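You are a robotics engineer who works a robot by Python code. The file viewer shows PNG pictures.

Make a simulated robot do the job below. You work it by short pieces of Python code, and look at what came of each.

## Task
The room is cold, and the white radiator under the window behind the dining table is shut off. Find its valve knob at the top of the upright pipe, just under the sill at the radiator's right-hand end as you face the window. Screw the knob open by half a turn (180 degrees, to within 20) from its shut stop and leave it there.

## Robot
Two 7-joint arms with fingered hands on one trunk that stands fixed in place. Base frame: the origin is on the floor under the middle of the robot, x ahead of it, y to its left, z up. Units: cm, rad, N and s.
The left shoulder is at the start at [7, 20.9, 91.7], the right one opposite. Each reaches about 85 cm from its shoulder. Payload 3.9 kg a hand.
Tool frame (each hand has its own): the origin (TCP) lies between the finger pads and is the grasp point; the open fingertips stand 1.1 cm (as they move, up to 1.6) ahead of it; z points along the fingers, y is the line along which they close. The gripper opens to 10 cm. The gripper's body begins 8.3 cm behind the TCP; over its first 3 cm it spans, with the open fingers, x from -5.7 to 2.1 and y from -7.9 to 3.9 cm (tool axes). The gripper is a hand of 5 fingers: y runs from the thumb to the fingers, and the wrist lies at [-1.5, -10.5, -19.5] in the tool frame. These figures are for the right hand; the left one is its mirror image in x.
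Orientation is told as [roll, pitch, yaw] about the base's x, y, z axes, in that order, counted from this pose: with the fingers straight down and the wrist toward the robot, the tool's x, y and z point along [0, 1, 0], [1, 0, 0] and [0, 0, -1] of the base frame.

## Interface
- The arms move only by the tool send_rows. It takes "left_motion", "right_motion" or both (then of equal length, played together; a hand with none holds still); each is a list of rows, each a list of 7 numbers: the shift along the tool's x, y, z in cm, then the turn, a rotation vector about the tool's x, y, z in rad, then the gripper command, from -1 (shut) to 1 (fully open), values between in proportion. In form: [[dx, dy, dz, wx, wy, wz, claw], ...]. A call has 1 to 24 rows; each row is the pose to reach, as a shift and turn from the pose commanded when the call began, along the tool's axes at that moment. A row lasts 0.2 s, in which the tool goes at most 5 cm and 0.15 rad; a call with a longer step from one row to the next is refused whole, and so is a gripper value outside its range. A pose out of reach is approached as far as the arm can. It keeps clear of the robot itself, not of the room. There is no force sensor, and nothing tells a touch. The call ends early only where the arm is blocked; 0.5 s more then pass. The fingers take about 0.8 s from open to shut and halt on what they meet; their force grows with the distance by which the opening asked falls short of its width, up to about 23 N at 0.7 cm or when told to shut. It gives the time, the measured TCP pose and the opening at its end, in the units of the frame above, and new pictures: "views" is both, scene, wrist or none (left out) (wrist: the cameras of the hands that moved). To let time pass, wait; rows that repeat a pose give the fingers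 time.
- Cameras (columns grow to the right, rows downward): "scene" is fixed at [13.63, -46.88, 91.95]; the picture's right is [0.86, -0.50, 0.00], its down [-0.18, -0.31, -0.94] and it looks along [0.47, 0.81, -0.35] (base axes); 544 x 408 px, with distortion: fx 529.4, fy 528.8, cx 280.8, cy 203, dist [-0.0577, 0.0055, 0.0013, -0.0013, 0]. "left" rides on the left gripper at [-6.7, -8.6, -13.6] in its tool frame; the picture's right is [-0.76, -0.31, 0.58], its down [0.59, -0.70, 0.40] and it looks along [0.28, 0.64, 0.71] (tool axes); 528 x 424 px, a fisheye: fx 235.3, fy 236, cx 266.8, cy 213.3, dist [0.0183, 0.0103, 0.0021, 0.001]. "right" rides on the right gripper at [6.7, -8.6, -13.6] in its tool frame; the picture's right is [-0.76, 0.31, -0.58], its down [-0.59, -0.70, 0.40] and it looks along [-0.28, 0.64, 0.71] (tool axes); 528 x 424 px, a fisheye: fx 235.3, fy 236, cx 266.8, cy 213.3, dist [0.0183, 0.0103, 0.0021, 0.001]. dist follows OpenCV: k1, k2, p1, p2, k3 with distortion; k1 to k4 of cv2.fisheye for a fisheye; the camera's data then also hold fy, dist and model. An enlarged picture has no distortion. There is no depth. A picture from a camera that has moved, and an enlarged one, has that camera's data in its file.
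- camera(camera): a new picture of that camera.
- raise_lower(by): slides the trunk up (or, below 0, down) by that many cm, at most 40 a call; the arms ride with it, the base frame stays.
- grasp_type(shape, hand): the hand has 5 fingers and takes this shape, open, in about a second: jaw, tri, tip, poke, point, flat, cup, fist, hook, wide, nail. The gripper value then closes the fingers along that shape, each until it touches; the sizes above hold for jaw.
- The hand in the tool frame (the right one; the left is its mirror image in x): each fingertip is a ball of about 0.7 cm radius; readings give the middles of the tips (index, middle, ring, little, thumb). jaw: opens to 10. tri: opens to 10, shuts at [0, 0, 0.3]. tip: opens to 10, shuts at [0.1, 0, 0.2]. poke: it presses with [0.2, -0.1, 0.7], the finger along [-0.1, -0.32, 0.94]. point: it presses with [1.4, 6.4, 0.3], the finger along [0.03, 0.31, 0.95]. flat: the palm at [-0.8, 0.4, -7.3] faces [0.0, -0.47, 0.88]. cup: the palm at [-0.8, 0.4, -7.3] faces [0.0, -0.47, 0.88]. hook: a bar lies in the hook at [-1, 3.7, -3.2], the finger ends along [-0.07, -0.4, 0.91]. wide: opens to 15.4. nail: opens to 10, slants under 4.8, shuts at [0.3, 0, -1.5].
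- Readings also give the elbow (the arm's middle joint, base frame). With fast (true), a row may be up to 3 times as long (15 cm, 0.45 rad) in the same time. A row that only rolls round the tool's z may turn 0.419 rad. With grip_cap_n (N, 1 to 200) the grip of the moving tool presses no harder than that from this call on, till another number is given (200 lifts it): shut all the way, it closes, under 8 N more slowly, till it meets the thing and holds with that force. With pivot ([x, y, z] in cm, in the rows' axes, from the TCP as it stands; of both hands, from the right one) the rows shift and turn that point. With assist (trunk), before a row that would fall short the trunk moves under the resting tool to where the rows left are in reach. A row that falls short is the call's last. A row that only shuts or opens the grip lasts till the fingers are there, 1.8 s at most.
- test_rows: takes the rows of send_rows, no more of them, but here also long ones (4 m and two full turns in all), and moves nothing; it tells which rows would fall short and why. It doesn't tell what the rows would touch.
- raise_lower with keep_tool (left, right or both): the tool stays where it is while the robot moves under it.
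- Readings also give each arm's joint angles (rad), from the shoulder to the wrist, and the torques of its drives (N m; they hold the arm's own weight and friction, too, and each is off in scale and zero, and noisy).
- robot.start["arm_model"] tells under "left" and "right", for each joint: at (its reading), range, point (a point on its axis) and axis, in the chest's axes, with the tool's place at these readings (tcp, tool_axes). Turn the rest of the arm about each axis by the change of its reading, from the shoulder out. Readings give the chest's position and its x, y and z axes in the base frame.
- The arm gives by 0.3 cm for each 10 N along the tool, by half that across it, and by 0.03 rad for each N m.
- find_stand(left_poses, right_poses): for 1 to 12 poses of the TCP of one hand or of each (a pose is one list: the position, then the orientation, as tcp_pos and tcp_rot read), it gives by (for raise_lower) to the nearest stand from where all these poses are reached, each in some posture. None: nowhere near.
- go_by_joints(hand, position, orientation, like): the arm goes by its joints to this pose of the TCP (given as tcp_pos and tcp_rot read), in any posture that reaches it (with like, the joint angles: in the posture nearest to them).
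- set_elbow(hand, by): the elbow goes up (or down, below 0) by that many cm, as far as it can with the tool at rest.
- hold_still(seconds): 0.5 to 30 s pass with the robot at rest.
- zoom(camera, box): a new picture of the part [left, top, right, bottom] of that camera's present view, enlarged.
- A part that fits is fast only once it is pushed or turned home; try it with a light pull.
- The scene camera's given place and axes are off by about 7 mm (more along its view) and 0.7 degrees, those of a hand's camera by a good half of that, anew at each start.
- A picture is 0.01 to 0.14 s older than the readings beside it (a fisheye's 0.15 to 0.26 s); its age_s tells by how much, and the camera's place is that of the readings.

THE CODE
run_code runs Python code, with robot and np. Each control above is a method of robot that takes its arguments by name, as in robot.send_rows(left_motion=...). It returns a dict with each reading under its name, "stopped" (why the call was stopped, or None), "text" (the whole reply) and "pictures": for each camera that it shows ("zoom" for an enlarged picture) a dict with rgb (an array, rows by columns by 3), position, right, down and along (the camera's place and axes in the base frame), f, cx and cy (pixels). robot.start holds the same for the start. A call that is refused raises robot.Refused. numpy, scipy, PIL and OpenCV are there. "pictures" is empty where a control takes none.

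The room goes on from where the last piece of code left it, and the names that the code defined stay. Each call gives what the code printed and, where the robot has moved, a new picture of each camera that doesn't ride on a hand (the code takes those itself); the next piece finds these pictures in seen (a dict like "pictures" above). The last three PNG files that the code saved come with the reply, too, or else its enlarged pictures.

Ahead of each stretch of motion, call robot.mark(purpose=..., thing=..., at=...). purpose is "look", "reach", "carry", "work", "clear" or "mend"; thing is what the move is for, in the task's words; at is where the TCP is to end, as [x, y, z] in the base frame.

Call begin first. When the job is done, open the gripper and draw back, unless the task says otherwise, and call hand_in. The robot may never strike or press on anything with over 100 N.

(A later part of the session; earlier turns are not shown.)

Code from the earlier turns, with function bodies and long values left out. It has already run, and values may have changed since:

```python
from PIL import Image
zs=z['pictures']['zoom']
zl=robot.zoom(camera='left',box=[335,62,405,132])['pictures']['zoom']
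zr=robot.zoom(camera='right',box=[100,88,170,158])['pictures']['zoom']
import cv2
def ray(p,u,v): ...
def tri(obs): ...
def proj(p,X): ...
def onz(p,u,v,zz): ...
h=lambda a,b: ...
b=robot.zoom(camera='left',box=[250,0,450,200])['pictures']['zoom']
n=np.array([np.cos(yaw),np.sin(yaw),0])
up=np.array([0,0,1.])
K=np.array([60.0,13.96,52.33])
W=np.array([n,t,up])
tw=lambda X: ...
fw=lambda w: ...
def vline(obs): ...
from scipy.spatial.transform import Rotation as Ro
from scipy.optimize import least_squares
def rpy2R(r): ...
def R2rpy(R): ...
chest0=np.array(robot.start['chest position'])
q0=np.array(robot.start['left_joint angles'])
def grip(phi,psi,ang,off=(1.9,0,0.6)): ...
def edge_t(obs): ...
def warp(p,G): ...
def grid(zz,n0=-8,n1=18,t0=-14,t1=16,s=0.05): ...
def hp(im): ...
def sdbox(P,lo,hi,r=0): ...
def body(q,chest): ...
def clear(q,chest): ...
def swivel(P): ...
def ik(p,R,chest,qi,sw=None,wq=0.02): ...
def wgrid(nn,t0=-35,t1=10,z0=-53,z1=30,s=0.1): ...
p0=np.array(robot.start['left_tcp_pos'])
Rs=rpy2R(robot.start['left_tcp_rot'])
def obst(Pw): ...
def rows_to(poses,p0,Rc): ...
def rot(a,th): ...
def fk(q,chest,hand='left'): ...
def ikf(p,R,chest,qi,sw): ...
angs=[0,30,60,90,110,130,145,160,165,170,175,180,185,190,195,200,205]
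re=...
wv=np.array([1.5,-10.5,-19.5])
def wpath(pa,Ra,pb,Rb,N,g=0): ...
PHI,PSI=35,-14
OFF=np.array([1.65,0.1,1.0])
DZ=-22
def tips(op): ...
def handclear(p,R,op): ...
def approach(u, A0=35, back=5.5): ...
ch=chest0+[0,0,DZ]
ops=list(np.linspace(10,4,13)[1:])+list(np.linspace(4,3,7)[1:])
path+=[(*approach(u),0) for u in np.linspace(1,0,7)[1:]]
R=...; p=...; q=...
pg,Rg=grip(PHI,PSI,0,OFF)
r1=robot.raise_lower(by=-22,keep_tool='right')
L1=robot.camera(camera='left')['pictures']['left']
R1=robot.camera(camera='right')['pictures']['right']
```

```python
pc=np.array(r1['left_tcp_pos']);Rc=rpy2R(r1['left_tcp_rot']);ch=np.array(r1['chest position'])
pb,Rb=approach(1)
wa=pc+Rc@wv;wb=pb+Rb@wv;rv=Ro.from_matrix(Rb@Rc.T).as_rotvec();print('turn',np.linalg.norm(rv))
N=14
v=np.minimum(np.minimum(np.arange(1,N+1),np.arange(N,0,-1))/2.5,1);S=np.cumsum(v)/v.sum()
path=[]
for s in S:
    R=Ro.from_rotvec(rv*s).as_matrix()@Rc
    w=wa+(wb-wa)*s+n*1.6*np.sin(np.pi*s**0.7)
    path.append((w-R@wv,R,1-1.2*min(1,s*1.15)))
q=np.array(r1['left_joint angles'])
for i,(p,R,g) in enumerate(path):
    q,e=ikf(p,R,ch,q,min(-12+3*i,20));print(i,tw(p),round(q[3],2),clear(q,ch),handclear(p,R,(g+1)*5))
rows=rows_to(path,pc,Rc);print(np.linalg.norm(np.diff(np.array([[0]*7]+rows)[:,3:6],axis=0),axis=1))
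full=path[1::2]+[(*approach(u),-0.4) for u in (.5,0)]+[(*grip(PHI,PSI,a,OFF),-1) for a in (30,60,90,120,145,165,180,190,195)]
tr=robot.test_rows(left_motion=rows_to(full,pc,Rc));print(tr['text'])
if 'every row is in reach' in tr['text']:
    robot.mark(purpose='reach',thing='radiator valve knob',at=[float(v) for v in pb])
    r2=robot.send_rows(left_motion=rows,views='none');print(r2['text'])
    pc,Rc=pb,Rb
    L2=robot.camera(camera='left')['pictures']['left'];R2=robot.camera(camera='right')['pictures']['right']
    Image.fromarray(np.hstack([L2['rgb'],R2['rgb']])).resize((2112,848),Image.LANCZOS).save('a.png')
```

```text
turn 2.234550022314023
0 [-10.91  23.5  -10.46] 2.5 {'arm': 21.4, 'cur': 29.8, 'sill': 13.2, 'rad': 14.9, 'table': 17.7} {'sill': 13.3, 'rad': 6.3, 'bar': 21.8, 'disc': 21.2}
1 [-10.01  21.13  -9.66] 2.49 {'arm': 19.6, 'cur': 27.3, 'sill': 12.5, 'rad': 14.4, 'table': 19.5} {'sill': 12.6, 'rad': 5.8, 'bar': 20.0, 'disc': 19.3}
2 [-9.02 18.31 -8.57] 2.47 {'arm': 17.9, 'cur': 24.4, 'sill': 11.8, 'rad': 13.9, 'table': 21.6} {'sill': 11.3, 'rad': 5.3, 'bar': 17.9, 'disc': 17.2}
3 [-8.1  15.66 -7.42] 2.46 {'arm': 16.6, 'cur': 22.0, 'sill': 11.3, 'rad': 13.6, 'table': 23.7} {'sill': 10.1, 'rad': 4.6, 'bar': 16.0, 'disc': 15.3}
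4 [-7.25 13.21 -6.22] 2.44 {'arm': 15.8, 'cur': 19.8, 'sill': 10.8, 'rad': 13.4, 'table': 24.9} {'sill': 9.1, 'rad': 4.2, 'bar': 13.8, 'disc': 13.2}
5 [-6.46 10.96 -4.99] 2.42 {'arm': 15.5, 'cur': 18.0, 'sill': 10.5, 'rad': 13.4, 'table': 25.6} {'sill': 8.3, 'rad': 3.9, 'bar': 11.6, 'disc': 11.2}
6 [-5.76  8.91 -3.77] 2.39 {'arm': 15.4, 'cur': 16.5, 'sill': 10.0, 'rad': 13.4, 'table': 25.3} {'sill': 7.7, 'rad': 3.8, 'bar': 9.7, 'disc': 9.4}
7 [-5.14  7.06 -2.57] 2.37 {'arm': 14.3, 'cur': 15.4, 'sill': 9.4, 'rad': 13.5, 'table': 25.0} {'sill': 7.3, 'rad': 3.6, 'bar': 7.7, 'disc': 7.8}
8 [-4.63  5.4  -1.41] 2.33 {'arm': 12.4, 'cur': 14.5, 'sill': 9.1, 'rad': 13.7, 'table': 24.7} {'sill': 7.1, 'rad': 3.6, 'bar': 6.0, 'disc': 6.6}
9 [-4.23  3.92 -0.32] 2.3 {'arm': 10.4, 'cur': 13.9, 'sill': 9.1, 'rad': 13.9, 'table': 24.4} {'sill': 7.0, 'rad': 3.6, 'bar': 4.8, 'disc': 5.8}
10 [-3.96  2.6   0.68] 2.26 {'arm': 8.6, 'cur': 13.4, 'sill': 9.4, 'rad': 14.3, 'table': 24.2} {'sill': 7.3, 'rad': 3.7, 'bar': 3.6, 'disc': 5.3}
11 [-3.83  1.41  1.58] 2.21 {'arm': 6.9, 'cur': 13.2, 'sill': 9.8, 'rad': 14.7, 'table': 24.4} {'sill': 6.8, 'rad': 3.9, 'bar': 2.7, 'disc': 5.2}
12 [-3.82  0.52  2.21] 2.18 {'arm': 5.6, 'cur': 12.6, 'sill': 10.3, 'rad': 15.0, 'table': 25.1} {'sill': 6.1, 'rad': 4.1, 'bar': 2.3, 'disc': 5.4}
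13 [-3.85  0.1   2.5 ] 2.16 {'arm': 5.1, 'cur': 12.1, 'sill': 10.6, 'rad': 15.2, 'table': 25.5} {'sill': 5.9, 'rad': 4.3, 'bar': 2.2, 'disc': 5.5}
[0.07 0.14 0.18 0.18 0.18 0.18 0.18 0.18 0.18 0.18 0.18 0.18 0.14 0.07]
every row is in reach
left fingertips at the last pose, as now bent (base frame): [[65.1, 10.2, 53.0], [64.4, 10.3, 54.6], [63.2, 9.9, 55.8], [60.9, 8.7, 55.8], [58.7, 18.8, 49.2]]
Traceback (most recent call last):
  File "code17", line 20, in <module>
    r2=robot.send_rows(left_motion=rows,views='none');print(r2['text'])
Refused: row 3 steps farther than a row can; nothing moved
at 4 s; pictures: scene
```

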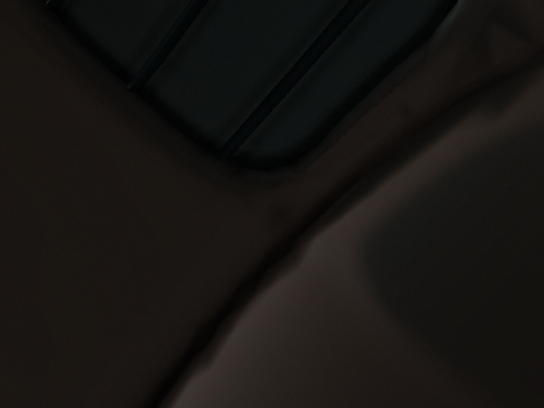

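```python
pg,Rg=grip(PHI,PSI,0,OFF)
rg=Ro.from_matrix(Rg@Rc.T).as_rotvec();print('direct',np.linalg.norm(rg),W@rg)
def approach(u,A0=0,dpsi=-10,dphi=6,back=4.8,rise=2.0):
    p,_=grip(PHI,PSI,0,OFF);_,R=grip(PHI+dphi*u,PSI+dpsi*u,A0*u,OFF)
    return p+u*(-back*n+rise*up),R
for kw in [dict(dpsi=-10,dphi=6),dict(dpsi=-14,dphi=4),dict(dpsi=-14,dphi=8),dict(dpsi=-18,dphi=5),dict(dpsi=-12,dphi=6,A0=8)]:
    pb,Rb=approach(1,**kw);print(kw,'turn',np.linalg.norm(Ro.from_matrix(Rb@Rc.T).as_rotvec()),np.linalg.norm(Ro.from_matrix(Rb@Rg.T).as_rotvec()))
    q=np.array([2.5,0.05,0.5,2,1.1,1.2,0.3])
    for u in (1,.66,.33):
        p,R=approach(u,**kw);q,e=ikf(p,R,ch,q,15);print('  ',u,'w',tw(p+R@wv),clear(q,ch),handclear(p,R,3+u))
```

```text
direct 1.8704265990787123 [-0.99 -0.47  1.52]
{'dpsi': -10, 'dphi': 6} turn 1.796351882153631 0.20347017553981075
   1 w [-20.8   -1.56  16.36] {'arm': 4.7, 'cur': 6.8, 'sill': 9.7, 'rad': 14.5, 'table': 28.1} {'sill': 4.6, 'rad': 3.3, 'bar': 1.6, 'disc': 4.5}
   0.66 w [-19.53  -2.87  14.95] {'arm': 3.9, 'cur': 5.2, 'sill': 8.1, 'rad': 13.1, 'table': 28.8} {'sill': 4.0, 'rad': 1.8, 'bar': 0.9, 'disc': 3.0}
   0.33 w [-18.2   -4.13  13.54] {'arm': 3.5, 'cur': 3.7, 'sill': 6.4, 'rad': 11.8, 'table': 29.5} {'sill': 3.7, 'rad': 0.6, 'bar': 0.8, 'disc': 1.6}
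{'dpsi': -14, 'dphi': 4} turn 1.783336168164808 0.25407600690037646
   1 w [-21.31  -0.02  15.77] {'arm': 4.8, 'cur': 8.1, 'sill': 10.1, 'rad': 14.5, 'table': 27.6} {'sill': 4.7, 'rad': 3.2, 'bar': 1.4, 'disc': 4.4}
   0.66 w [-19.9   -1.85  14.6 ] {'arm': 3.8, 'cur': 6.1, 'sill': 8.4, 'rad': 13.1, 'table': 28.5} {'sill': 4.1, 'rad': 1.8, 'bar': 0.9, 'disc': 2.9}
   0.33 w [-18.41  -3.62  13.38] {'arm': 3.4, 'cur': 4.1, 'sill': 6.6, 'rad': 11.8, 'table': 29.3} {'sill': 3.7, 'rad': 0.6, 'bar': 0.8, 'disc': 1.5}
{'dpsi': -14, 'dphi': 8} turn 1.776257006171031 0.28125327146742773
   1 w [-20.37  -0.02  17.01] {'arm': 6.1, 'cur': 7.3, 'sill': 9.5, 'rad': 14.2, 'table': 27.2} {'sill': 4.3, 'rad': 3.2, 'bar': 1.4, 'disc': 4.4}
   0.66 w [-19.32  -1.85  15.44] {'arm': 4.7, 'cur': 5.6, 'sill': 8.0, 'rad': 12.9, 'table': 28.2} {'sill': 3.8, 'rad': 1.8, 'bar': 0.9, 'disc': 3.0}
   0.33 w [-18.14  -3.62  13.8 ] {'arm': 3.9, 'cur': 3.9, 'sill': 6.4, 'rad': 11.7, 'table': 29.2} {'sill': 3.6, 'rad': 0.6, 'bar': 0.8, 'disc': 1.5}
{'dpsi': -18, 'dphi': 5} turn 1.765873600186722 0.32595817810464556
   1 w [-21.04   1.53  16.06] {'arm': 6.1, 'cur': 8.8, 'sill': 9.9, 'rad': 14.3, 'table': 26.8} {'sill': 4.5, 'rad': 3.1, 'bar': 1.2, 'disc': 4.3}
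   0.66 w [-19.81  -0.84  14.86] {'arm': 4.5, 'cur': 6.6, 'sill': 8.4, 'rad': 12.9, 'table': 28.0} {'sill': 4.0, 'rad': 1.8, 'bar': 0.8, 'disc': 2.9}
   0.33 w [-18.41  -3.12  13.54] {'arm': 3.7, 'cur': 4.4, 'sill': 6.7, 'rad': 11.7, 'table': 29.1} {'sill': 3.7, 'rad': 0.6, 'bar': 0.7, 'disc': 1.5}
{'dpsi': -12, 'dphi': 6, 'A0': 8} turn 1.8697206276455647 0.3320372270372202
   1 w [-20.84   1.08  16.38] {'arm': 6.1, 'cur': 8.9, 'sill': 9.8, 'rad': 14.3, 'table': 26.9} {'sill': 5.1, 'rad': 3.3, 'bar': 1.4, 'disc': 4.5}
   0.66 w [-19.58  -1.18  15.17] {'arm': 4.7, 'cur': 6.6, 'sill': 8.3, 'rad': 12.9, 'table': 28.0} {'sill': 4.3, 'rad': 1.8, 'bar': 0.8, 'disc': 3.0}
   0.33 w [-18.24  -3.32  13.74] {'arm': 3.8, 'cur': 4.3, 'sill': 6.6, 'rad': 11.7, 'table': 29.1} {'sill': 3.9, 'rad': 0.6, 'bar': 0.7, 'disc': 1.6}
at 4 s; pictures: none, as the robot has not moved
```

```python
KW=dict(dpsi=-14,dphi=8,back=5.2,rise=2.0)
pb,Rb=approach(1,**KW)
wa=pc+Rc@wv;wb=pb+Rb@wv;rv=Ro.from_matrix(Rb@Rc.T).as_rotvec()
N=16
v=np.minimum(np.minimum(np.arange(1,N+1),np.arange(N,0,-1))/3,1);S=np.cumsum(v)/v.sum()
path=[]
for s in S:
    R=Ro.from_rotvec(rv*s).as_matrix()@Rc
    w=wa+(wb-wa)*s+n*1.0*np.sin(np.pi*s**0.5)-up*1.0*np.sin(np.pi*s**0.5)
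    path.append((w-R@wv,R,1-1.2*min(1,s*1.2)))
q=np.array(r1['left_joint angles']);ok=True
for i,(p,R,g) in enumerate(path):
    q,e=ikf(p,R,ch,q,min(-12+2*i,15));c1,c2=clear(q,ch),handclear(p,R,(g+1)*5);print(i,tw(p),round(q[3],2),c1,c2)
    ok&=min(c1.values())>4 and min(c2.values())>1.4
rows=rows_to(path,pc,Rc)
full=path[1::2]+[(*approach(u,**KW),-0.4) for u in (.5,0)]+[(*grip(PHI,PSI,a,OFF),-1) for a in (30,60,90,120,145,165,180,190,195)]
tr=robot.test_rows(left_motion=rows_to(full,pc,Rc));print(tr['text'],ok)
if ok and 'every row is in reach' in tr['text']:
    robot.mark(purpose='reach',thing='radiator valve knob',at=[float(v) for v in pb])
    r2=robot.send_rows(left_motion=rows,views='none');print(r2['text'])
    pc,Rc=pb,Rb
    L2=robot.camera(camera='left')['pictures']['left'];R2=robot.camera(camera='right')['pictures']['right']
    Image.fromarray(np.hstack([L2['rgb'],R2['rgb']])).resize((2112,848),Image.LANCZOS).save('a.png')
```

```text
0 [-10.85  23.91 -10.98] 2.49 {'arm': 21.6, 'cur': 30.1, 'sill': 13.3, 'rad': 14.9, 'table': 17.6} {'sill': 13.7, 'rad': 6.2, 'bar': 22.1, 'disc': 21.5}
1 [-10.12  22.35 -10.59] 2.48 {'arm': 20.3, 'cur': 28.2, 'sill': 12.9, 'rad': 14.4, 'table': 18.9} {'sill': 13.3, 'rad': 5.7, 'bar': 20.8, 'disc': 20.2}
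2 [-9.24 20.08 -9.75] 2.47 {'arm': 18.4, 'cur': 25.7, 'sill': 12.3, 'rad': 14.0, 'table': 21.0} {'sill': 12.3, 'rad': 5.3, 'bar': 19.1, 'disc': 18.3}
3 [-8.46 17.91 -8.77] 2.46 {'arm': 16.8, 'cur': 23.3, 'sill': 11.7, 'rad': 13.7, 'table': 23.0} {'sill': 11.2, 'rad': 4.9, 'bar': 17.4, 'disc': 16.6}
4 [-7.74 15.84 -7.71] 2.44 {'arm': 15.5, 'cur': 21.1, 'sill': 11.2, 'rad': 13.5, 'table': 25.1} {'sill': 10.1, 'rad': 4.4, 'bar': 15.8, 'disc': 15.0}
5 [-7.07 13.87 -6.61] 2.43 {'arm': 14.4, 'cur': 19.0, 'sill': 10.8, 'rad': 13.4, 'table': 26.4} {'sill': 9.0, 'rad': 4.1, 'bar': 14.2, 'disc': 13.5}
6 [-6.45 12.01 -5.48] 2.4 {'arm': 13.7, 'cur': 17.2, 'sill': 10.5, 'rad': 13.3, 'table': 27.1} {'sill': 8.0, 'rad': 3.8, 'bar': 12.4, 'disc': 11.8}
7 [-5.88 10.25 -4.34] 2.38 {'arm': 13.3, 'cur': 15.4, 'sill': 10.2, 'rad': 13.3, 'table': 27.1} {'sill': 7.1, 'rad': 3.7, 'bar': 10.7, 'disc': 10.2}
8 [-5.35  8.57 -3.2 ] 2.35 {'arm': 13.2, 'cur': 13.9, 'sill': 9.9, 'rad': 13.3, 'table': 27.0} {'sill': 6.3, 'rad': 3.6, 'bar': 9.0, 'disc': 8.8}
9 [-4.89  6.99 -2.08] 2.31 {'arm': 12.0, 'cur': 12.5, 'sill': 9.4, 'rad': 13.3, 'table': 27.0} {'sill': 5.7, 'rad': 3.6, 'bar': 7.4, 'disc': 7.5}
10 [-4.48  5.49 -0.98] 2.27 {'arm': 10.4, 'cur': 11.2, 'sill': 9.1, 'rad': 13.5, 'table': 26.9} {'sill': 5.1, 'rad': 3.5, 'bar': 6.0, 'disc': 6.5}
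11 [-4.14  4.06  0.08] 2.22 {'arm': 9.0, 'cur': 10.1, 'sill': 9.0, 'rad': 13.7, 'table': 26.8} {'sill': 4.7, 'rad': 3.5, 'bar': 4.8, 'disc': 5.7}
12 [-3.87  2.69  1.11] 2.17 {'arm': 7.7, 'cur': 9.1, 'sill': 9.1, 'rad': 13.9, 'table': 26.8} {'sill': 4.5, 'rad': 3.5, 'bar': 3.5, 'disc': 5.1}
13 [-3.67  1.38  2.08] 2.12 {'arm': 6.7, 'cur': 8.3, 'sill': 9.4, 'rad': 14.2, 'table': 26.8} {'sill': 4.5, 'rad': 3.5, 'bar': 2.5, 'disc': 4.8}
14 [-3.58  0.52  2.7 ] 2.08 {'arm': 6.1, 'cur': 7.8, 'sill': 9.7, 'rad': 14.4, 'table': 27.0} {'sill': 4.6, 'rad': 3.5, 'bar': 2.0, 'disc': 4.8}
15 [-3.55  0.1   3.  ] 2.06 {'arm': 5.9, 'cur': 7.6, 'sill': 9.8, 'rad': 14.6, 'table': 27.2} {'sill': 4.7, 'rad': 3.6, 'bar': 1.7, 'disc': 4.8}
every row is in reach
left fingertips at the last pose, as now bent (base frame): [[65.1, 10.2, 53.0], [64.4, 10.3, 54.6], [63.2, 9.9, 55.8], [60.9, 8.7, 55.8], [58.7, 18.8, 49.2]] True
t: 8.8
left_tcp_pos: [56.85, 12.56, 55.43]
left_tcp_rot: [-0.879, 0.331, 1.626]
left_gripper_width: 3.82
left_shape: jaw
left_fingertips: [[-0.64, 2.76, 0.36], [1.06, 2.65, 0.41], [2.7, 2.8, 0.15], [4.23, 2.84, -1.21], [-0.05, -2.63, 0.22]]
left_joint angles: [2.447, 0.321, 0.684, 2.058, 0.951, 1.438, 0.077]
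left_joint torques: [10.94, 0.82, 2.89, -3.87, -0.79, 0.12, -0.14]
left_elbow: [26.69, 27.99, 89.7]
right_tcp_pos: [47.96, -13.76, 74.07]
right_tcp_rot: [0.0, -0.001, 0.203]
right_gripper_width: 10.0
right_shape: jaw
right_fingertips: [[0.63, 5.54, -0.04], [-1.04, 5.68, 0.44], [-2.73, 5.67, 0.07], [-4.3, 5.37, -2.13], [-0.03, -5.88, 0.28]]
right_joint angles: [2.913, 0.831, 0.785, 1.988, 1.641, 1.307, -2.8]
right_joint torques: [9.78, -2.89, 7.04, -6.8, -0.39, -0.7, 0.06]
right_elbow: [13.7, -40.75, 89.63]
left joints allow a turn about the tool's z of: [1.396, -2.967]
trunk travel left (down, up): [-33.8, 50.2]
chest position: [-0.03, -0.03, 69.82]
chest axes: [[1.0, 0.0, 0.0], [0.0, 1.0, -0.0002], [0.0, 0.0002, 1.0]]
at 9 s; pictures: scene
```

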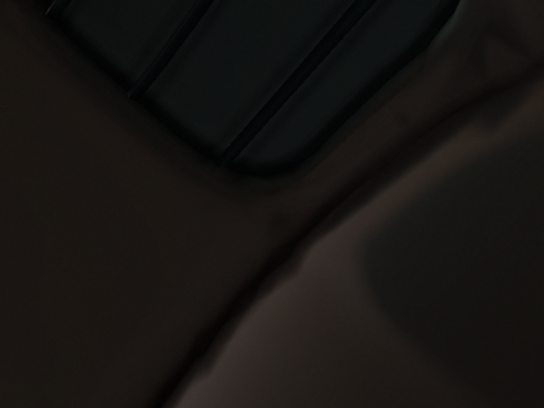

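```python
print(tw(L2['position']),proj(L2,K),proj(R2,K))
Image.fromarray(np.hstack([L2['rgb'],R2['rgb']])).save('a.png')
u,v=proj(L2,K+1.5*n)[0]
ZL=robot.zoom(camera='left',box=[int(u-55),int(v-45),int(u+55),int(v+65)])['pictures']['zoom']
Image.fromarray(ZL['rgb']).save('b.png')
ZR=robot.zoom(camera='right',box=[70,70,190,190])['pictures']['zoom']
Image.fromarray(ZR['rgb']).save('c.png')
```

```text
[-10.81  -1.06  18.8 ] [[290.47 249.24]] [[124.98 133.71]]
at 9 s; pictures: a.png, b.png, c.png
```

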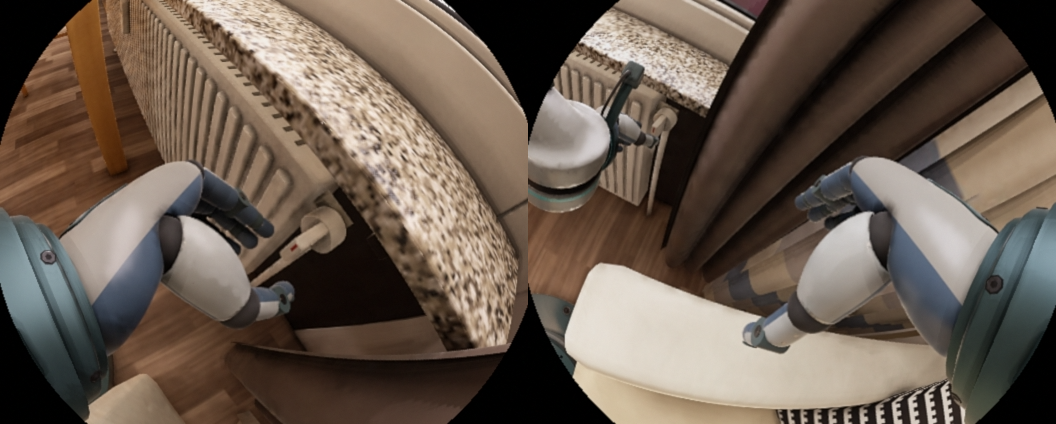

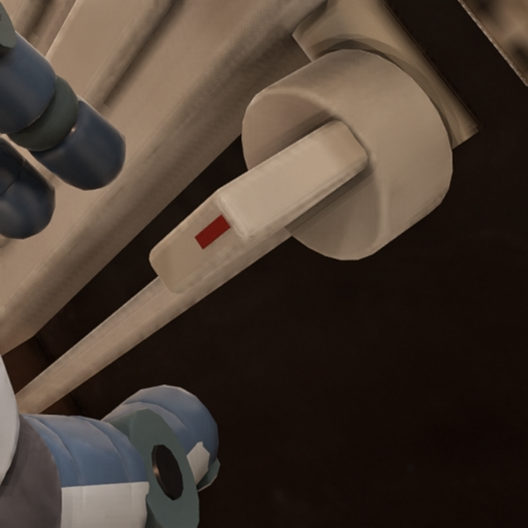

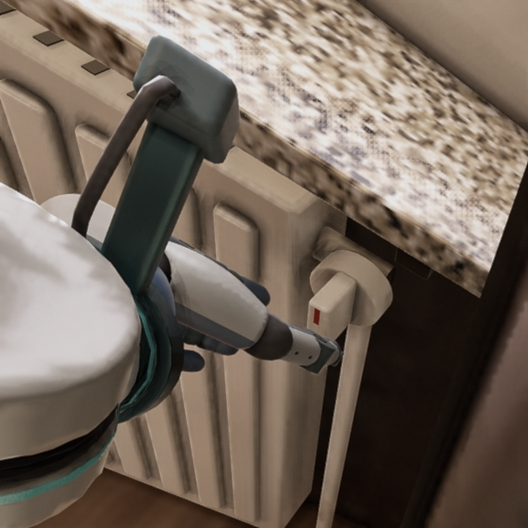

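```python
def draw(p,Kc,ang=0,tipsW=None,sc_=2,dims=(3.7,.6,2.05,2.5,2.0),yw=0):
    im=cv2.resize(p['rgb'],None,fx=sc_,fy=sc_,interpolation=cv2.INTER_CUBIC)
    D,T_,H,Rd,Dd=dims
    Wy=W@Ro.from_rotvec(up*yw).as_matrix().T
    M=Ro.from_rotvec(-Wy[0]*np.radians(ang)).as_matrix()
    def pl(P,c,closed=True):
        uv=(proj(p,Kc+(np.array(P)@Wy)@M.T)+.5)*sc_-.5;cv2.polylines(im,[np.round(uv*16).astype(np.int32)],closed,c,1,cv2.LINE_AA,4)
    for d in (0,D): pl([[d,T_,H],[d,-T_,H],[d,-T_,-H],[d,T_,-H]],(0,255,0))
    for a in (1,-1):
        for b_ in (1,-1): pl([[0,a*T_,b_*H],[D,a*T_,b_*H]],(0,255,0),False)
    th=np.linspace(0,2*np.pi,60)
    for d in (D,D+Dd): pl(np.c_[th*0+d,Rd*np.cos(th),Rd*np.sin(th)],(0,255,255))
    if tipsW is not None:
        for X in tipsW:
            o=np.array(p['position']);d=X-o;dist=np.linalg.norm(d);d/=dist;e1=np.cross(d,up);e1/=np.linalg.norm(e1);e2=np.cross(d,e1)
            uv=(proj(p,X+0.7*(np.outer(np.cos(th),e1)+np.outer(np.sin(th),e2)))+.5)*sc_-.5
            cv2.polylines(im,[np.round(uv*16).astype(np.int32)],True,(255,255,0),1,cv2.LINE_AA,4)
    return im
def tipsw(r): return np.array(r['left_tcp_pos'])+np.array(r['left_fingertips'])@rpy2R(r['left_tcp_rot']).T
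print('cmd-meas',pc-r2['left_tcp_pos'],Ro.from_matrix(Rc@rpy2R(r2['left_tcp_rot']).T).as_rotvec()*57.3)
Image.fromarray(draw(ZL,K,0,tipsw(r2))).save('a.png')
ZR2=robot.zoom(camera='right',box=[100,100,160,160])['pictures']['zoom']
Image.fromarray(draw(ZR2,K,0,tipsw(r2))).save('b.png')
Image.fromarray(draw(zl,K,0)).save('c.png')
print('red',tri([(zl,314.5,277),(ZL,212,232)]),tri([(zl,314.5,277),(ZL,212,232),(zr,247.5,329)]))
```

```text
cmd-meas [-0.12  0.02 -0.1 ] [ 0.3  -0.14  0.14]
red (array([59.94, 13.85, 53.5 ]), array([0.17, 0.17])) (array([59.88, 13.86, 53.54]), array([0.19, 0.16, 0.05]))
at 9 s; pictures: a.png, b.png, c.png
```

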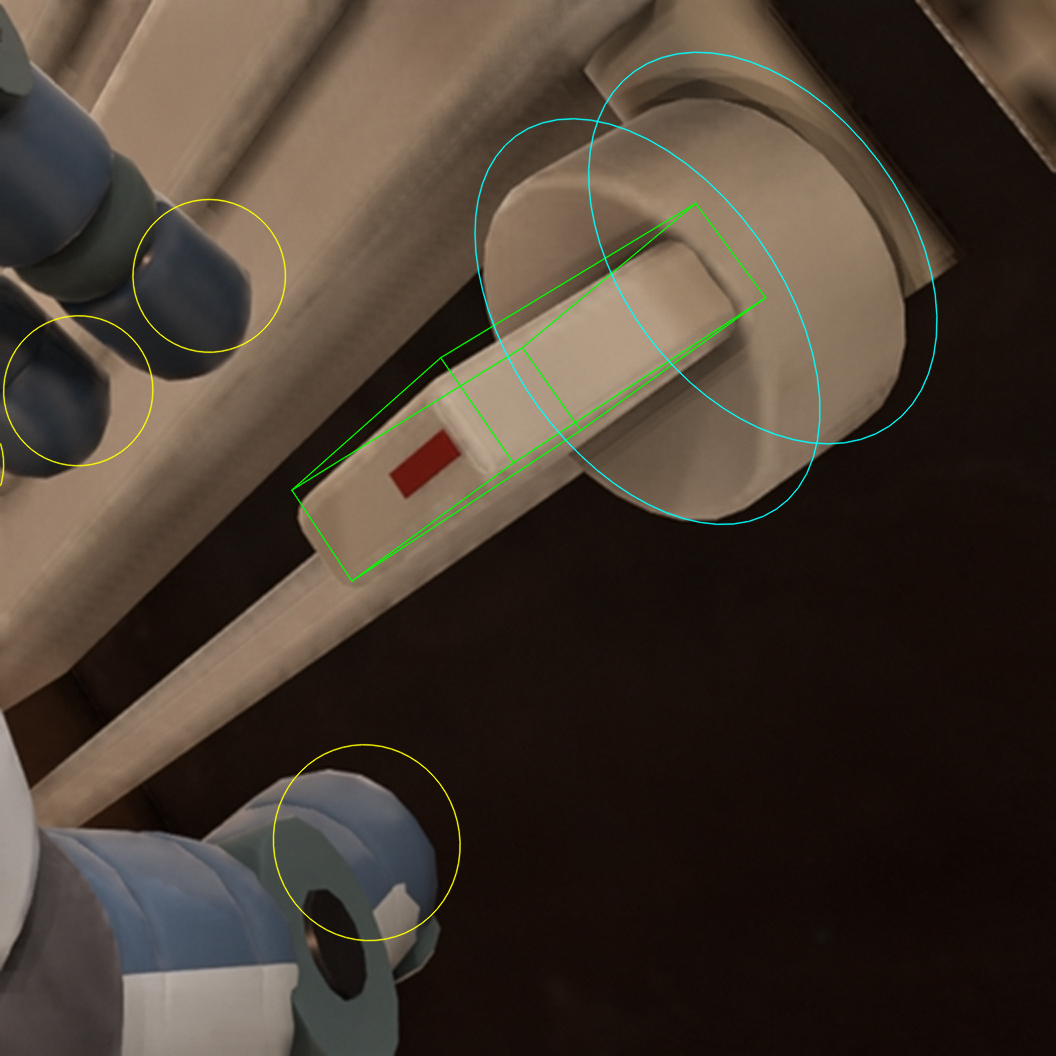

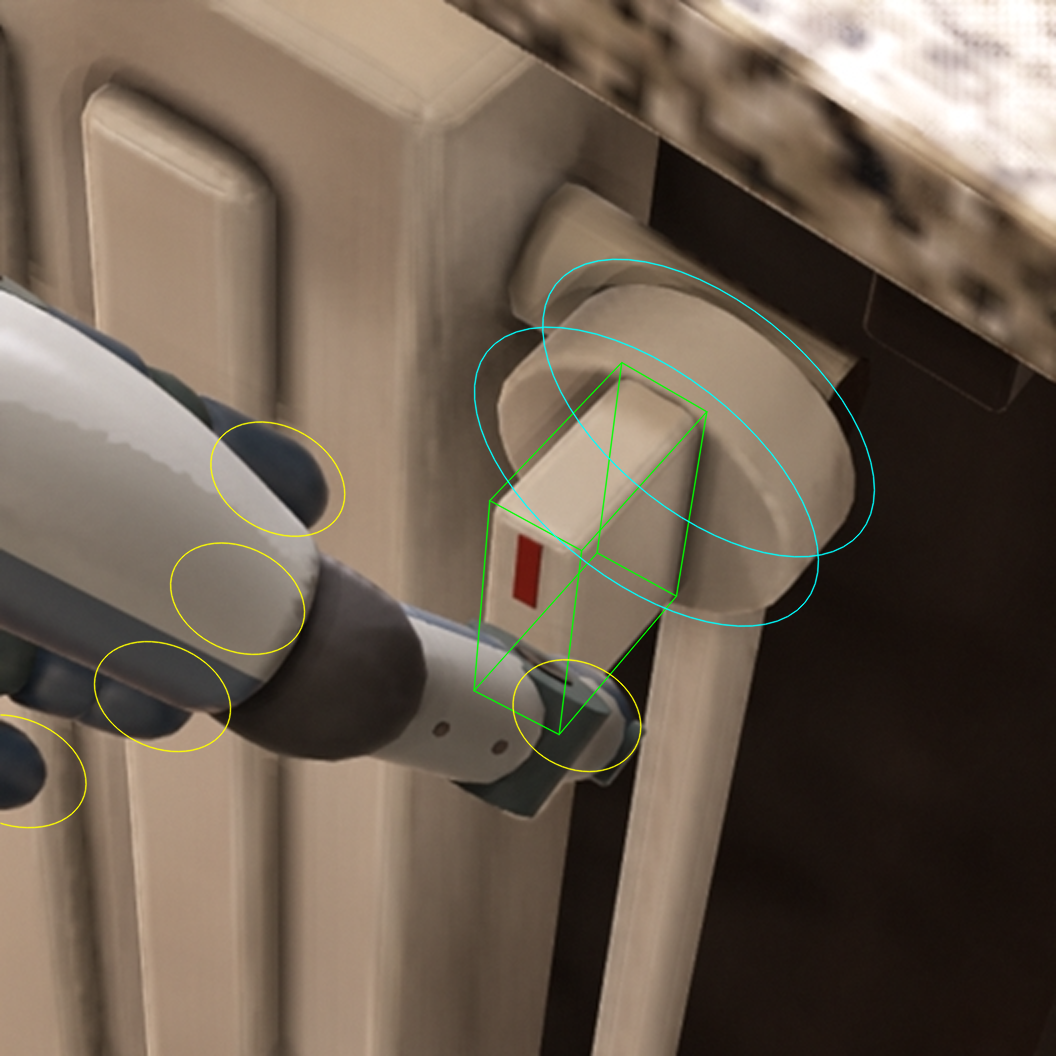

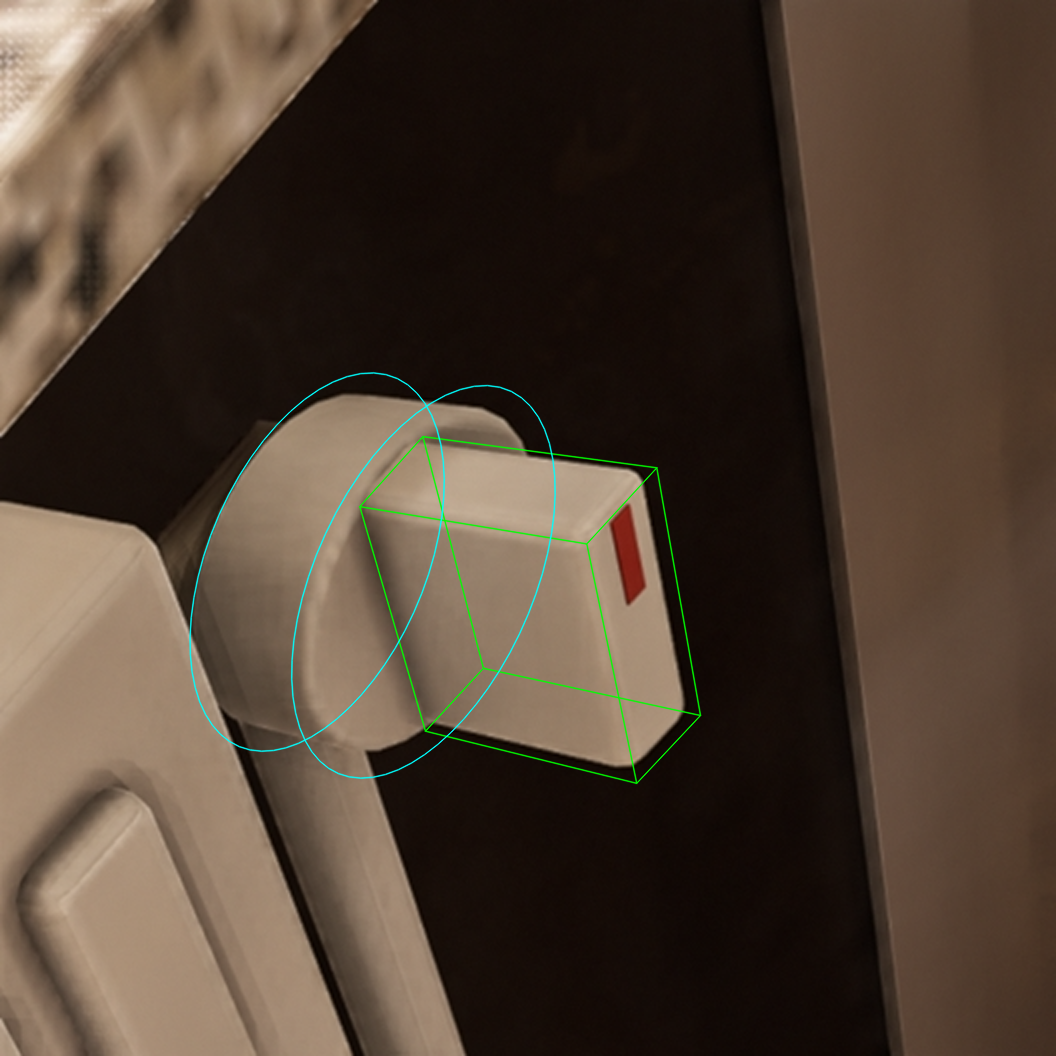

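```python
def redc(p):
    im=p['rgb'].astype(float);m=(im[...,0]>2.2*im[...,1])&(im[...,0]>70)
    nl,lab,st,ce=cv2.connectedComponentsWithStats(m.astype(np.uint8));i=1+np.argmax(st[1:,4]);return ce[i]
def adj(p,x):
    B=np.array([p['right'],p['down'],p['along']]);o=dict(p);o['position']=np.array(p['position'])+x[:3]@B
    B2=Ro.from_rotvec(x[3:]).as_matrix().T@B;o['right'],o['down'],o['along']=B2;return o
T2=tipsw(r2)
# knob points: 0 red, 1 back top-left, 2 back top-right, 3 radiator top corner, 4 pipe stub's right tip
obs=[('L',zl,0,redc(zl)),('R',zr,0,redc(zr)),('S',zs,0,redc(zs)),('L',ZL,0,redc(ZL)),('R',ZR2,0,redc(ZR2)),
 ('L',zl,1,(182,252)),('R',zr,1,(286,247)),('S',zs,1,(234,131)),('L',ZL,1,(339,117)),('R',ZR2,1,h(622,374)),
 ('L',zl,2,(205,222)),('R',zr,2,(319,262)),('S',zs,2,(261,137)),('L',ZL,2,(370,157)),('R',ZR2,2,h(697,415))]
fobs=[('L',ZL,T2[0],h(175,303),.06),('L',ZL,T2[1],h(38,404),.08),('L',ZL,T2[4],h(340,868),.06),
      ('R',ZR2,T2[0],h(263,478),.1),('R',ZR2,T2[4],h(574,713),.1),('R',ZR2,T2[2],h(135,686),.15)]
def res(x):
    C={'L':x[0:6],'R':x[6:12],'S':x[12:18]};P=x[18:].reshape(-1,3);r=[]
    def e(c,p,X,uv,s):
        o,d=ray(adj(p,C[c]),*uv);v=X-o;return (v-d*(v@d))/s
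    for c,p,i,uv in obs: r+=list(e(c,p,P[i],uv,.07 if i==0 else .12))
    for c,p,X,uv,s in fobs: r+=list(e(c,p,X,uv,s))
    for c,sp,sr in (('L',.3,.005),('R',.3,.005),('S',.6,.009)): r+=list(C[c][:3]/sp)+list(C[c][3:]/sr)
    return r
x0=np.r_[np.zeros(18),fw([0,0,1.25]),fw([3.7,.55,2]),fw([3.7,-.55,2])]
s=least_squares(res,x0);x=s.x;print(s.cost,x[:18].reshape(3,6)*[1,1,1,57.3,57.3,57.3]);print(tw(x[18:].reshape(-1,3)))
cov=np.linalg.inv(s.jac.T@s.jac);print(np.sqrt(np.diag(cov))[18:21])
CL,CR=x[:6].copy(),x[6:12].copy()
redW=tw(x[18:21]);K2=fw(redW-[0,0,1.2]);print('K2',K2,tw(K2))
dims=(3.65,.56,2.0,2.25,2.0)
Image.fromarray(draw(adj(ZL,CL),K2,0,T2,dims=dims)).save('a.png')
Image.fromarray(draw(adj(ZR2,CR),K2,0,T2,dims=dims)).save('b.png')
Image.fromarray(draw(adj(zl,CL),K2,0,dims=dims)).save('c.png')
```

```text
8.379731646716627 [[ 0.26 -0.15  0.25 -0.01  0.02  0.04]
 [ 0.05  0.02  0.03  0.04  0.12  0.04]
 [-0.47  0.24  0.13 -0.34 -0.59  0.12]]
[[ 0.02 -0.1   1.14]
 [ 3.64  0.42  1.93]
 [ 3.74 -0.59  1.93]]
[0.11 0.08 0.19]
K2 [60.06 13.88 52.27] [ 0.02 -0.1  -0.06]
at 9 s; pictures: a.png, b.png, c.png
```

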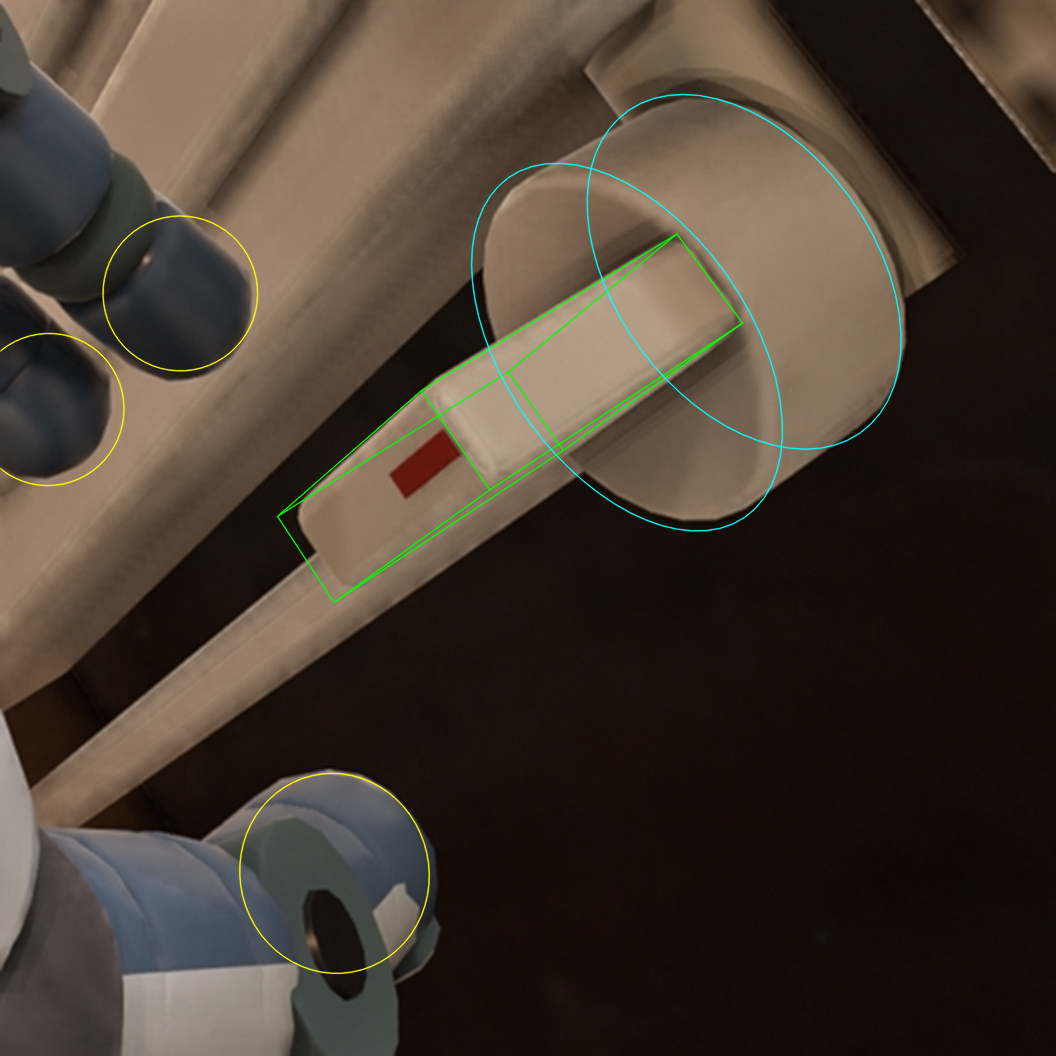

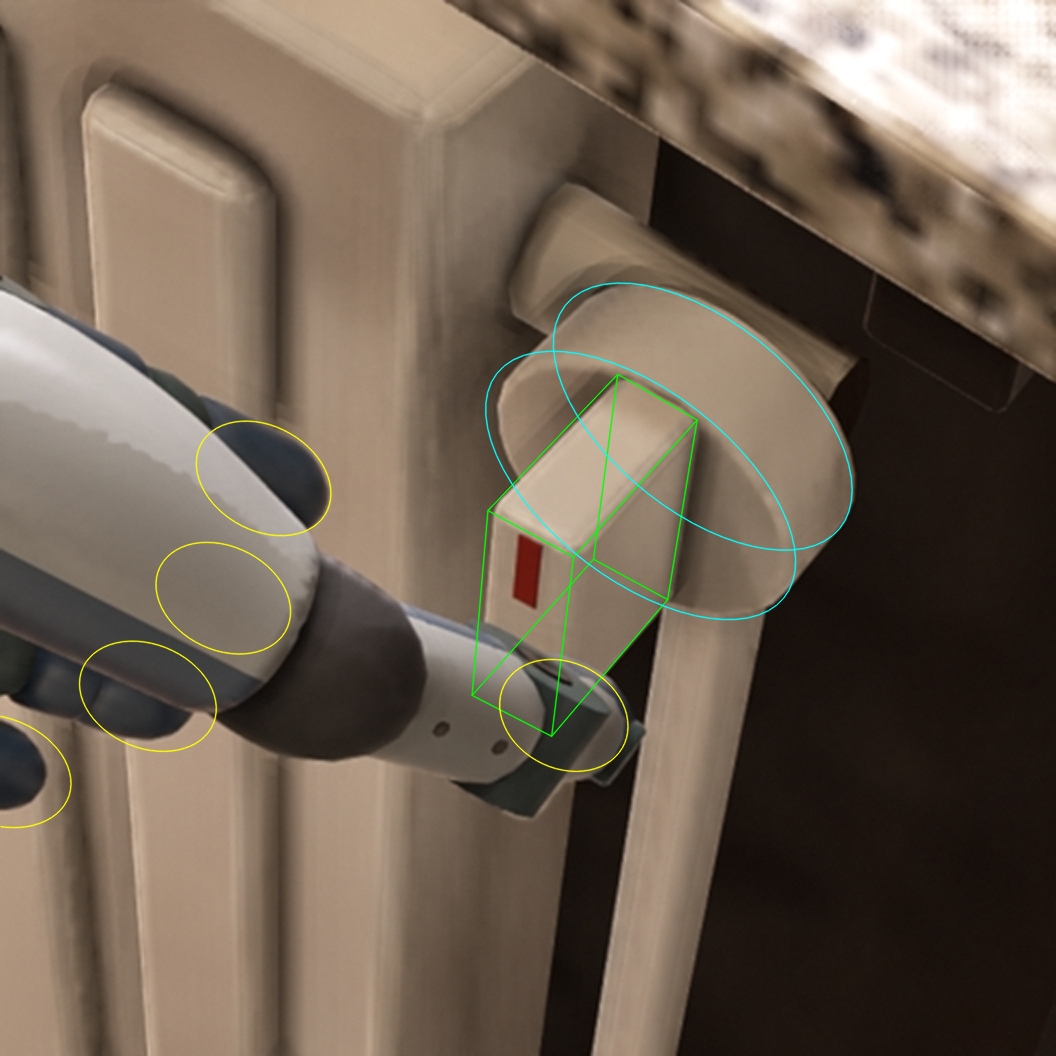

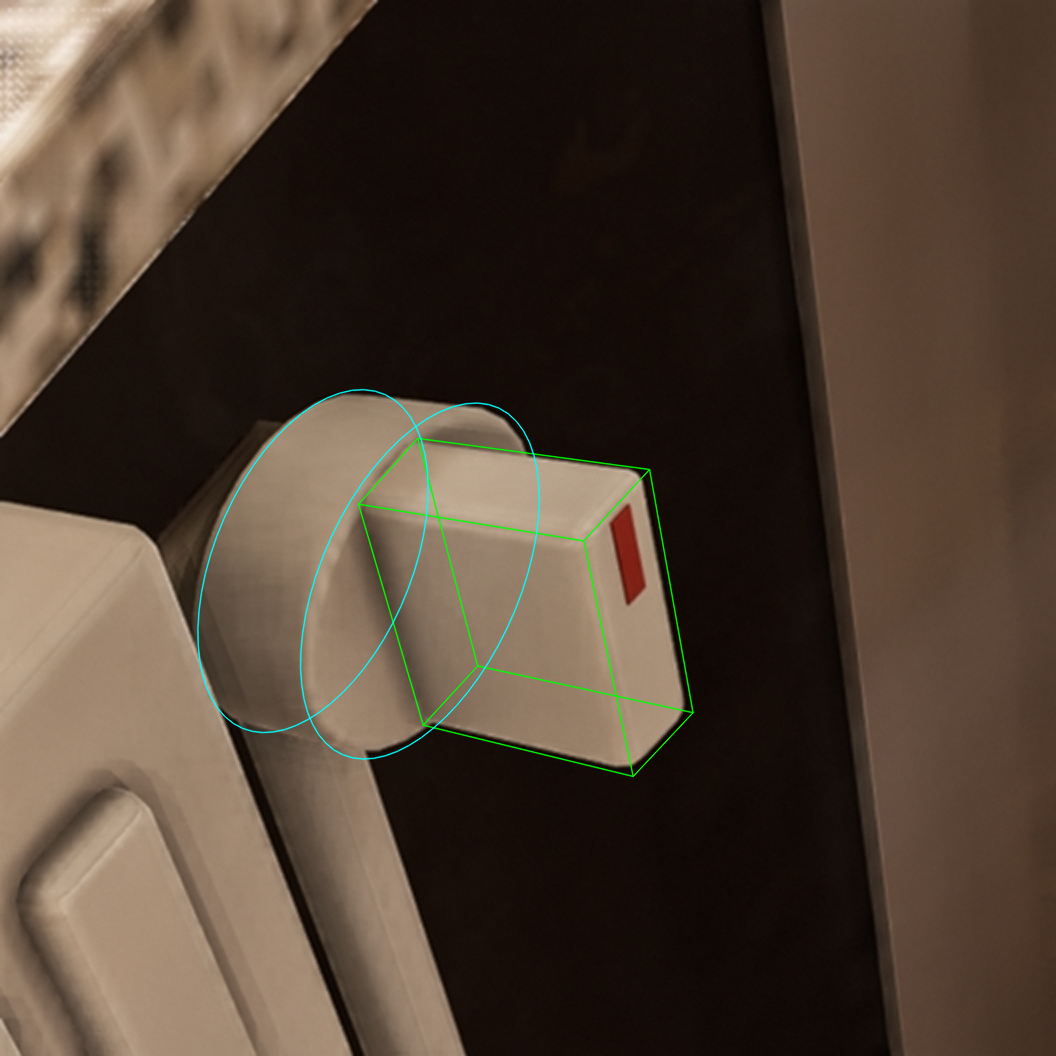

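```python
ce,resid=vline([(adj(L2,CL),505,346),(adj(L2,CL),440,352),(adj(b,CL),258,115),(adj(b,CL),250,250)])
print('curtain edge',ce,resid)
K=K2+0.05*n; OFF=np.array([1.7,0.1,1.0])
pc=(pc+np.array(r2['left_tcp_pos']))/2
Rm=rpy2R(r2['left_tcp_rot']);Rc=Ro.from_rotvec(Ro.from_matrix(Rm@Rc.T).as_rotvec()/2).as_matrix()@Rc
pg,Rg=grip(PHI,PSI,0,OFF)
print('cam at grip',tw(pg+Rg@[-6.7,-8.6,-13.6]),'dist to edge',np.linalg.norm(tw(pg+Rg@[-6.7,-8.6,-13.6])[:2]-ce[:2]))
path=[(*approach(u,**KW),g) for u,g in zip((.92,.76,.56,.36,.19,.06,0),(-.2,-.25,-.3,-.35,-.4,-.4,-.4))]
path.append((pg,Rg,-1))
if np.linalg.norm(tw(pg+Rg@[-6.7,-8.6,-13.6])[:2]-ce[:2])>3.6:
    robot.mark(purpose='reach',thing='radiator valve knob',at=[float(v) for v in pg])
    r3=robot.send_rows(left_motion=rows_to(path,pc,Rc),views='none');print(r3['text'])
    pc,Rc=pg,Rg
    print('tips',tw(tipsw(r3)),'cmd-meas',W@(pc-r3['left_tcp_pos']),W@Ro.from_matrix(Rc@rpy2R(r3['left_tcp_rot']).T).as_rotvec()*57.3)
    L3=robot.camera(camera='left')['pictures']['left'];R3=robot.camera(camera='right')['pictures']['right']
    Image.fromarray(np.hstack([L3['rgb'],R3['rgb']])).save('a.png')
    u,v=proj(L3,K+1.5*n)[0]
    ZL3=robot.zoom(camera='left',box=[int(u-60),int(v-60),int(u+60),int(v+60)])['pictures']['zoom']
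    Image.fromarray(draw(adj(ZL3,CL),K,0,tipsw(r3),dims=dims)).save('b.png')
```

```text
curtain edge [-2.93 -8.7  -0.03] [ 0.01 -0.01 -0.13  0.12]
cam at grip [-6.97 -4.95 15.25] dist to edge 5.513962174133925
t: 11.8
left_tcp_pos: [61.49, 14.76, 53.24]
left_tcp_rot: [-0.976, 0.137, 1.792]
left_gripper_width: 1.3
left_shape: jaw
left_fingertips: [[-0.57, 1.15, 0.35], [1.1, 1.08, 0.4], [2.7, 0.99, 0.15], [4.17, 1.01, -1.19], [-0.04, -1.29, 0.23]]
left_joint angles: [2.29, 0.059, 0.588, 1.761, 0.956, 1.602, 0.063]
left_joint torques: [12.39, 2.53, 1.63, -3.99, -0.55, 0.59, -0.06]
left_elbow: [30.19, 20.87, 86.91]
right_tcp_pos: [47.97, -13.79, 74.05]
right_tcp_rot: [0.0, -0.001, 0.203]
right_gripper_width: 10.0
right_shape: jaw
right_fingertips: [[0.63, 5.54, -0.04], [-1.04, 5.68, 0.44], [-2.73, 5.67, 0.07], [-4.3, 5.37, -2.13], [-0.03, -5.88, 0.28]]
right_joint angles: [2.913, 0.831, 0.785, 1.988, 1.641, 1.307, -2.8]
right_joint torques: [10.0, -3.45, 7.04, -6.71, -0.37, -0.71, 0.03]
right_elbow: [13.7, -40.75, 89.63]
left joints allow a turn about the tool's z of: [0.873, -3.142]
trunk travel left (down, up): [-33.8, 50.2]
chest position: [-0.02, -0.04, 69.82]
chest axes: [[1.0, -0.0001, -0.0001], [0.0001, 1.0, 0.0001], [0.0001, -0.0001, 1.0]]
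tips [[ 2.45  1.24  1.09]
 [ 1.52  1.16 -0.3 ]
 [ 0.39  1.14 -1.46]
 [-1.51  1.5  -1.93]
 [ 1.56 -1.1   1.05]] cmd-meas [ 0.09 -0.11  0.03] [-0.1   0.14  0.27]
at 12 s; pictures: scene, a.png, b.png
```

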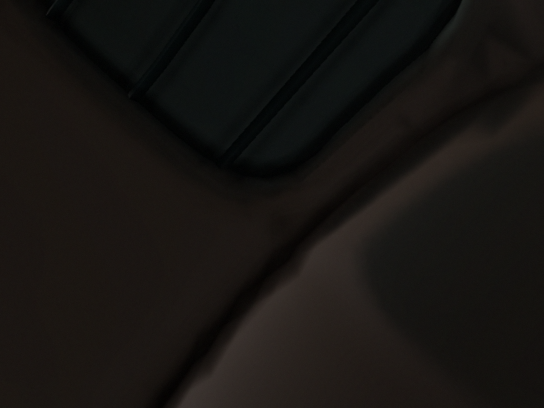

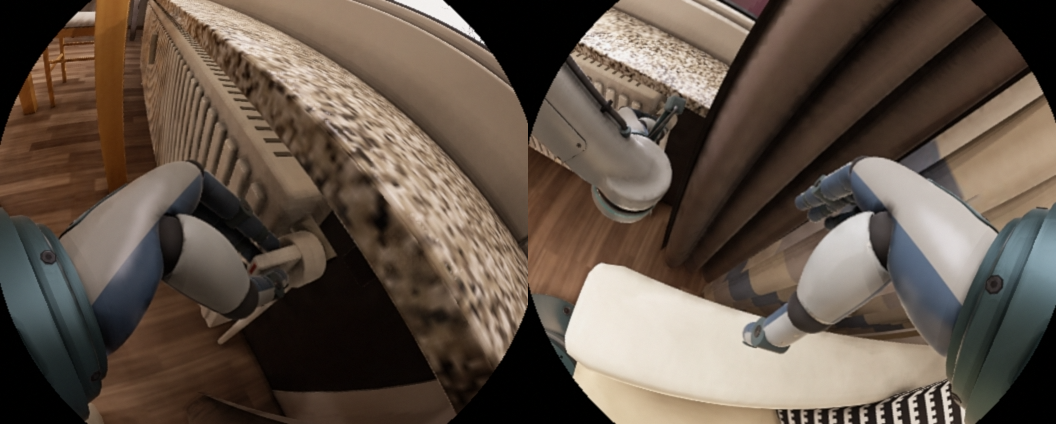

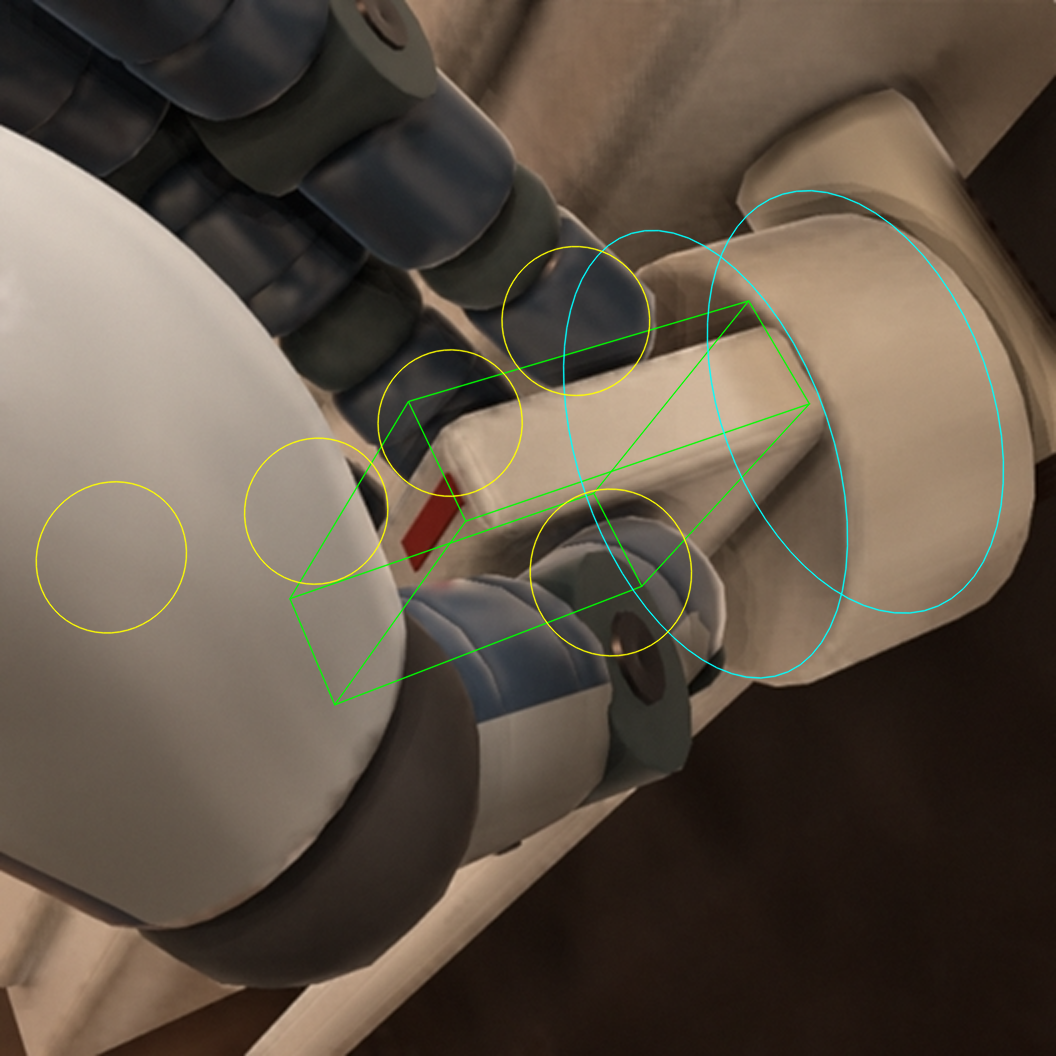

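```python
ZL3b=robot.zoom(camera='left',box=[235,215,335,315])['pictures']['zoom']
print(ZL3b['position'],ZL3['position'],L3['position'],ZL3b['age_s'], np.array(r3['left_tcp_pos'])+rpy2R(r3['left_tcp_rot'])@[-6.7,-8.6,-13.6])
Image.fromarray(cv2.resize(np.clip((ZL3b['rgb']/255.)**.7*255,0,255).astype(np.uint8),None,fx=2,fy=2,interpolation=cv2.INTER_CUBIC)).save('a.png')
Image.fromarray(draw(adj(ZL3b,CL),K,0,tipsw(r3),dims=dims)).save('b.png')
for p,c in ((zl,CL),(zr,CR),(ZL,CL),(ZR2,CR),(ZL3,CL),(ZL3b,CL)):
    o,d=ray(adj(p,c),*redc(p));v=K+up*1.2-0.05*n-o;print(W@(d*(v@d)-v),W@d)
```

```text
[55.49  6.39 67.47] [55.49  6.39 67.47] [55.49  6.39 67.47] 0.173 [55.64  6.56 67.46]
[-0.   -0.02  0.02] [ 0.57 -0.53 -0.62]
[-0.03  0.01 -0.03] [ 0.63  0.25 -0.74]
[0.04 0.01 0.02] [ 0.51  0.05 -0.86]
[0.02 0.   0.02] [ 0.63  0.25 -0.74]
[ 0.18 -0.22  0.02] [ 0.43  0.28 -0.86]
[ 0.18 -0.21  0.02] [ 0.43  0.28 -0.86]
at 12 s; pictures: a.png, b.png
```

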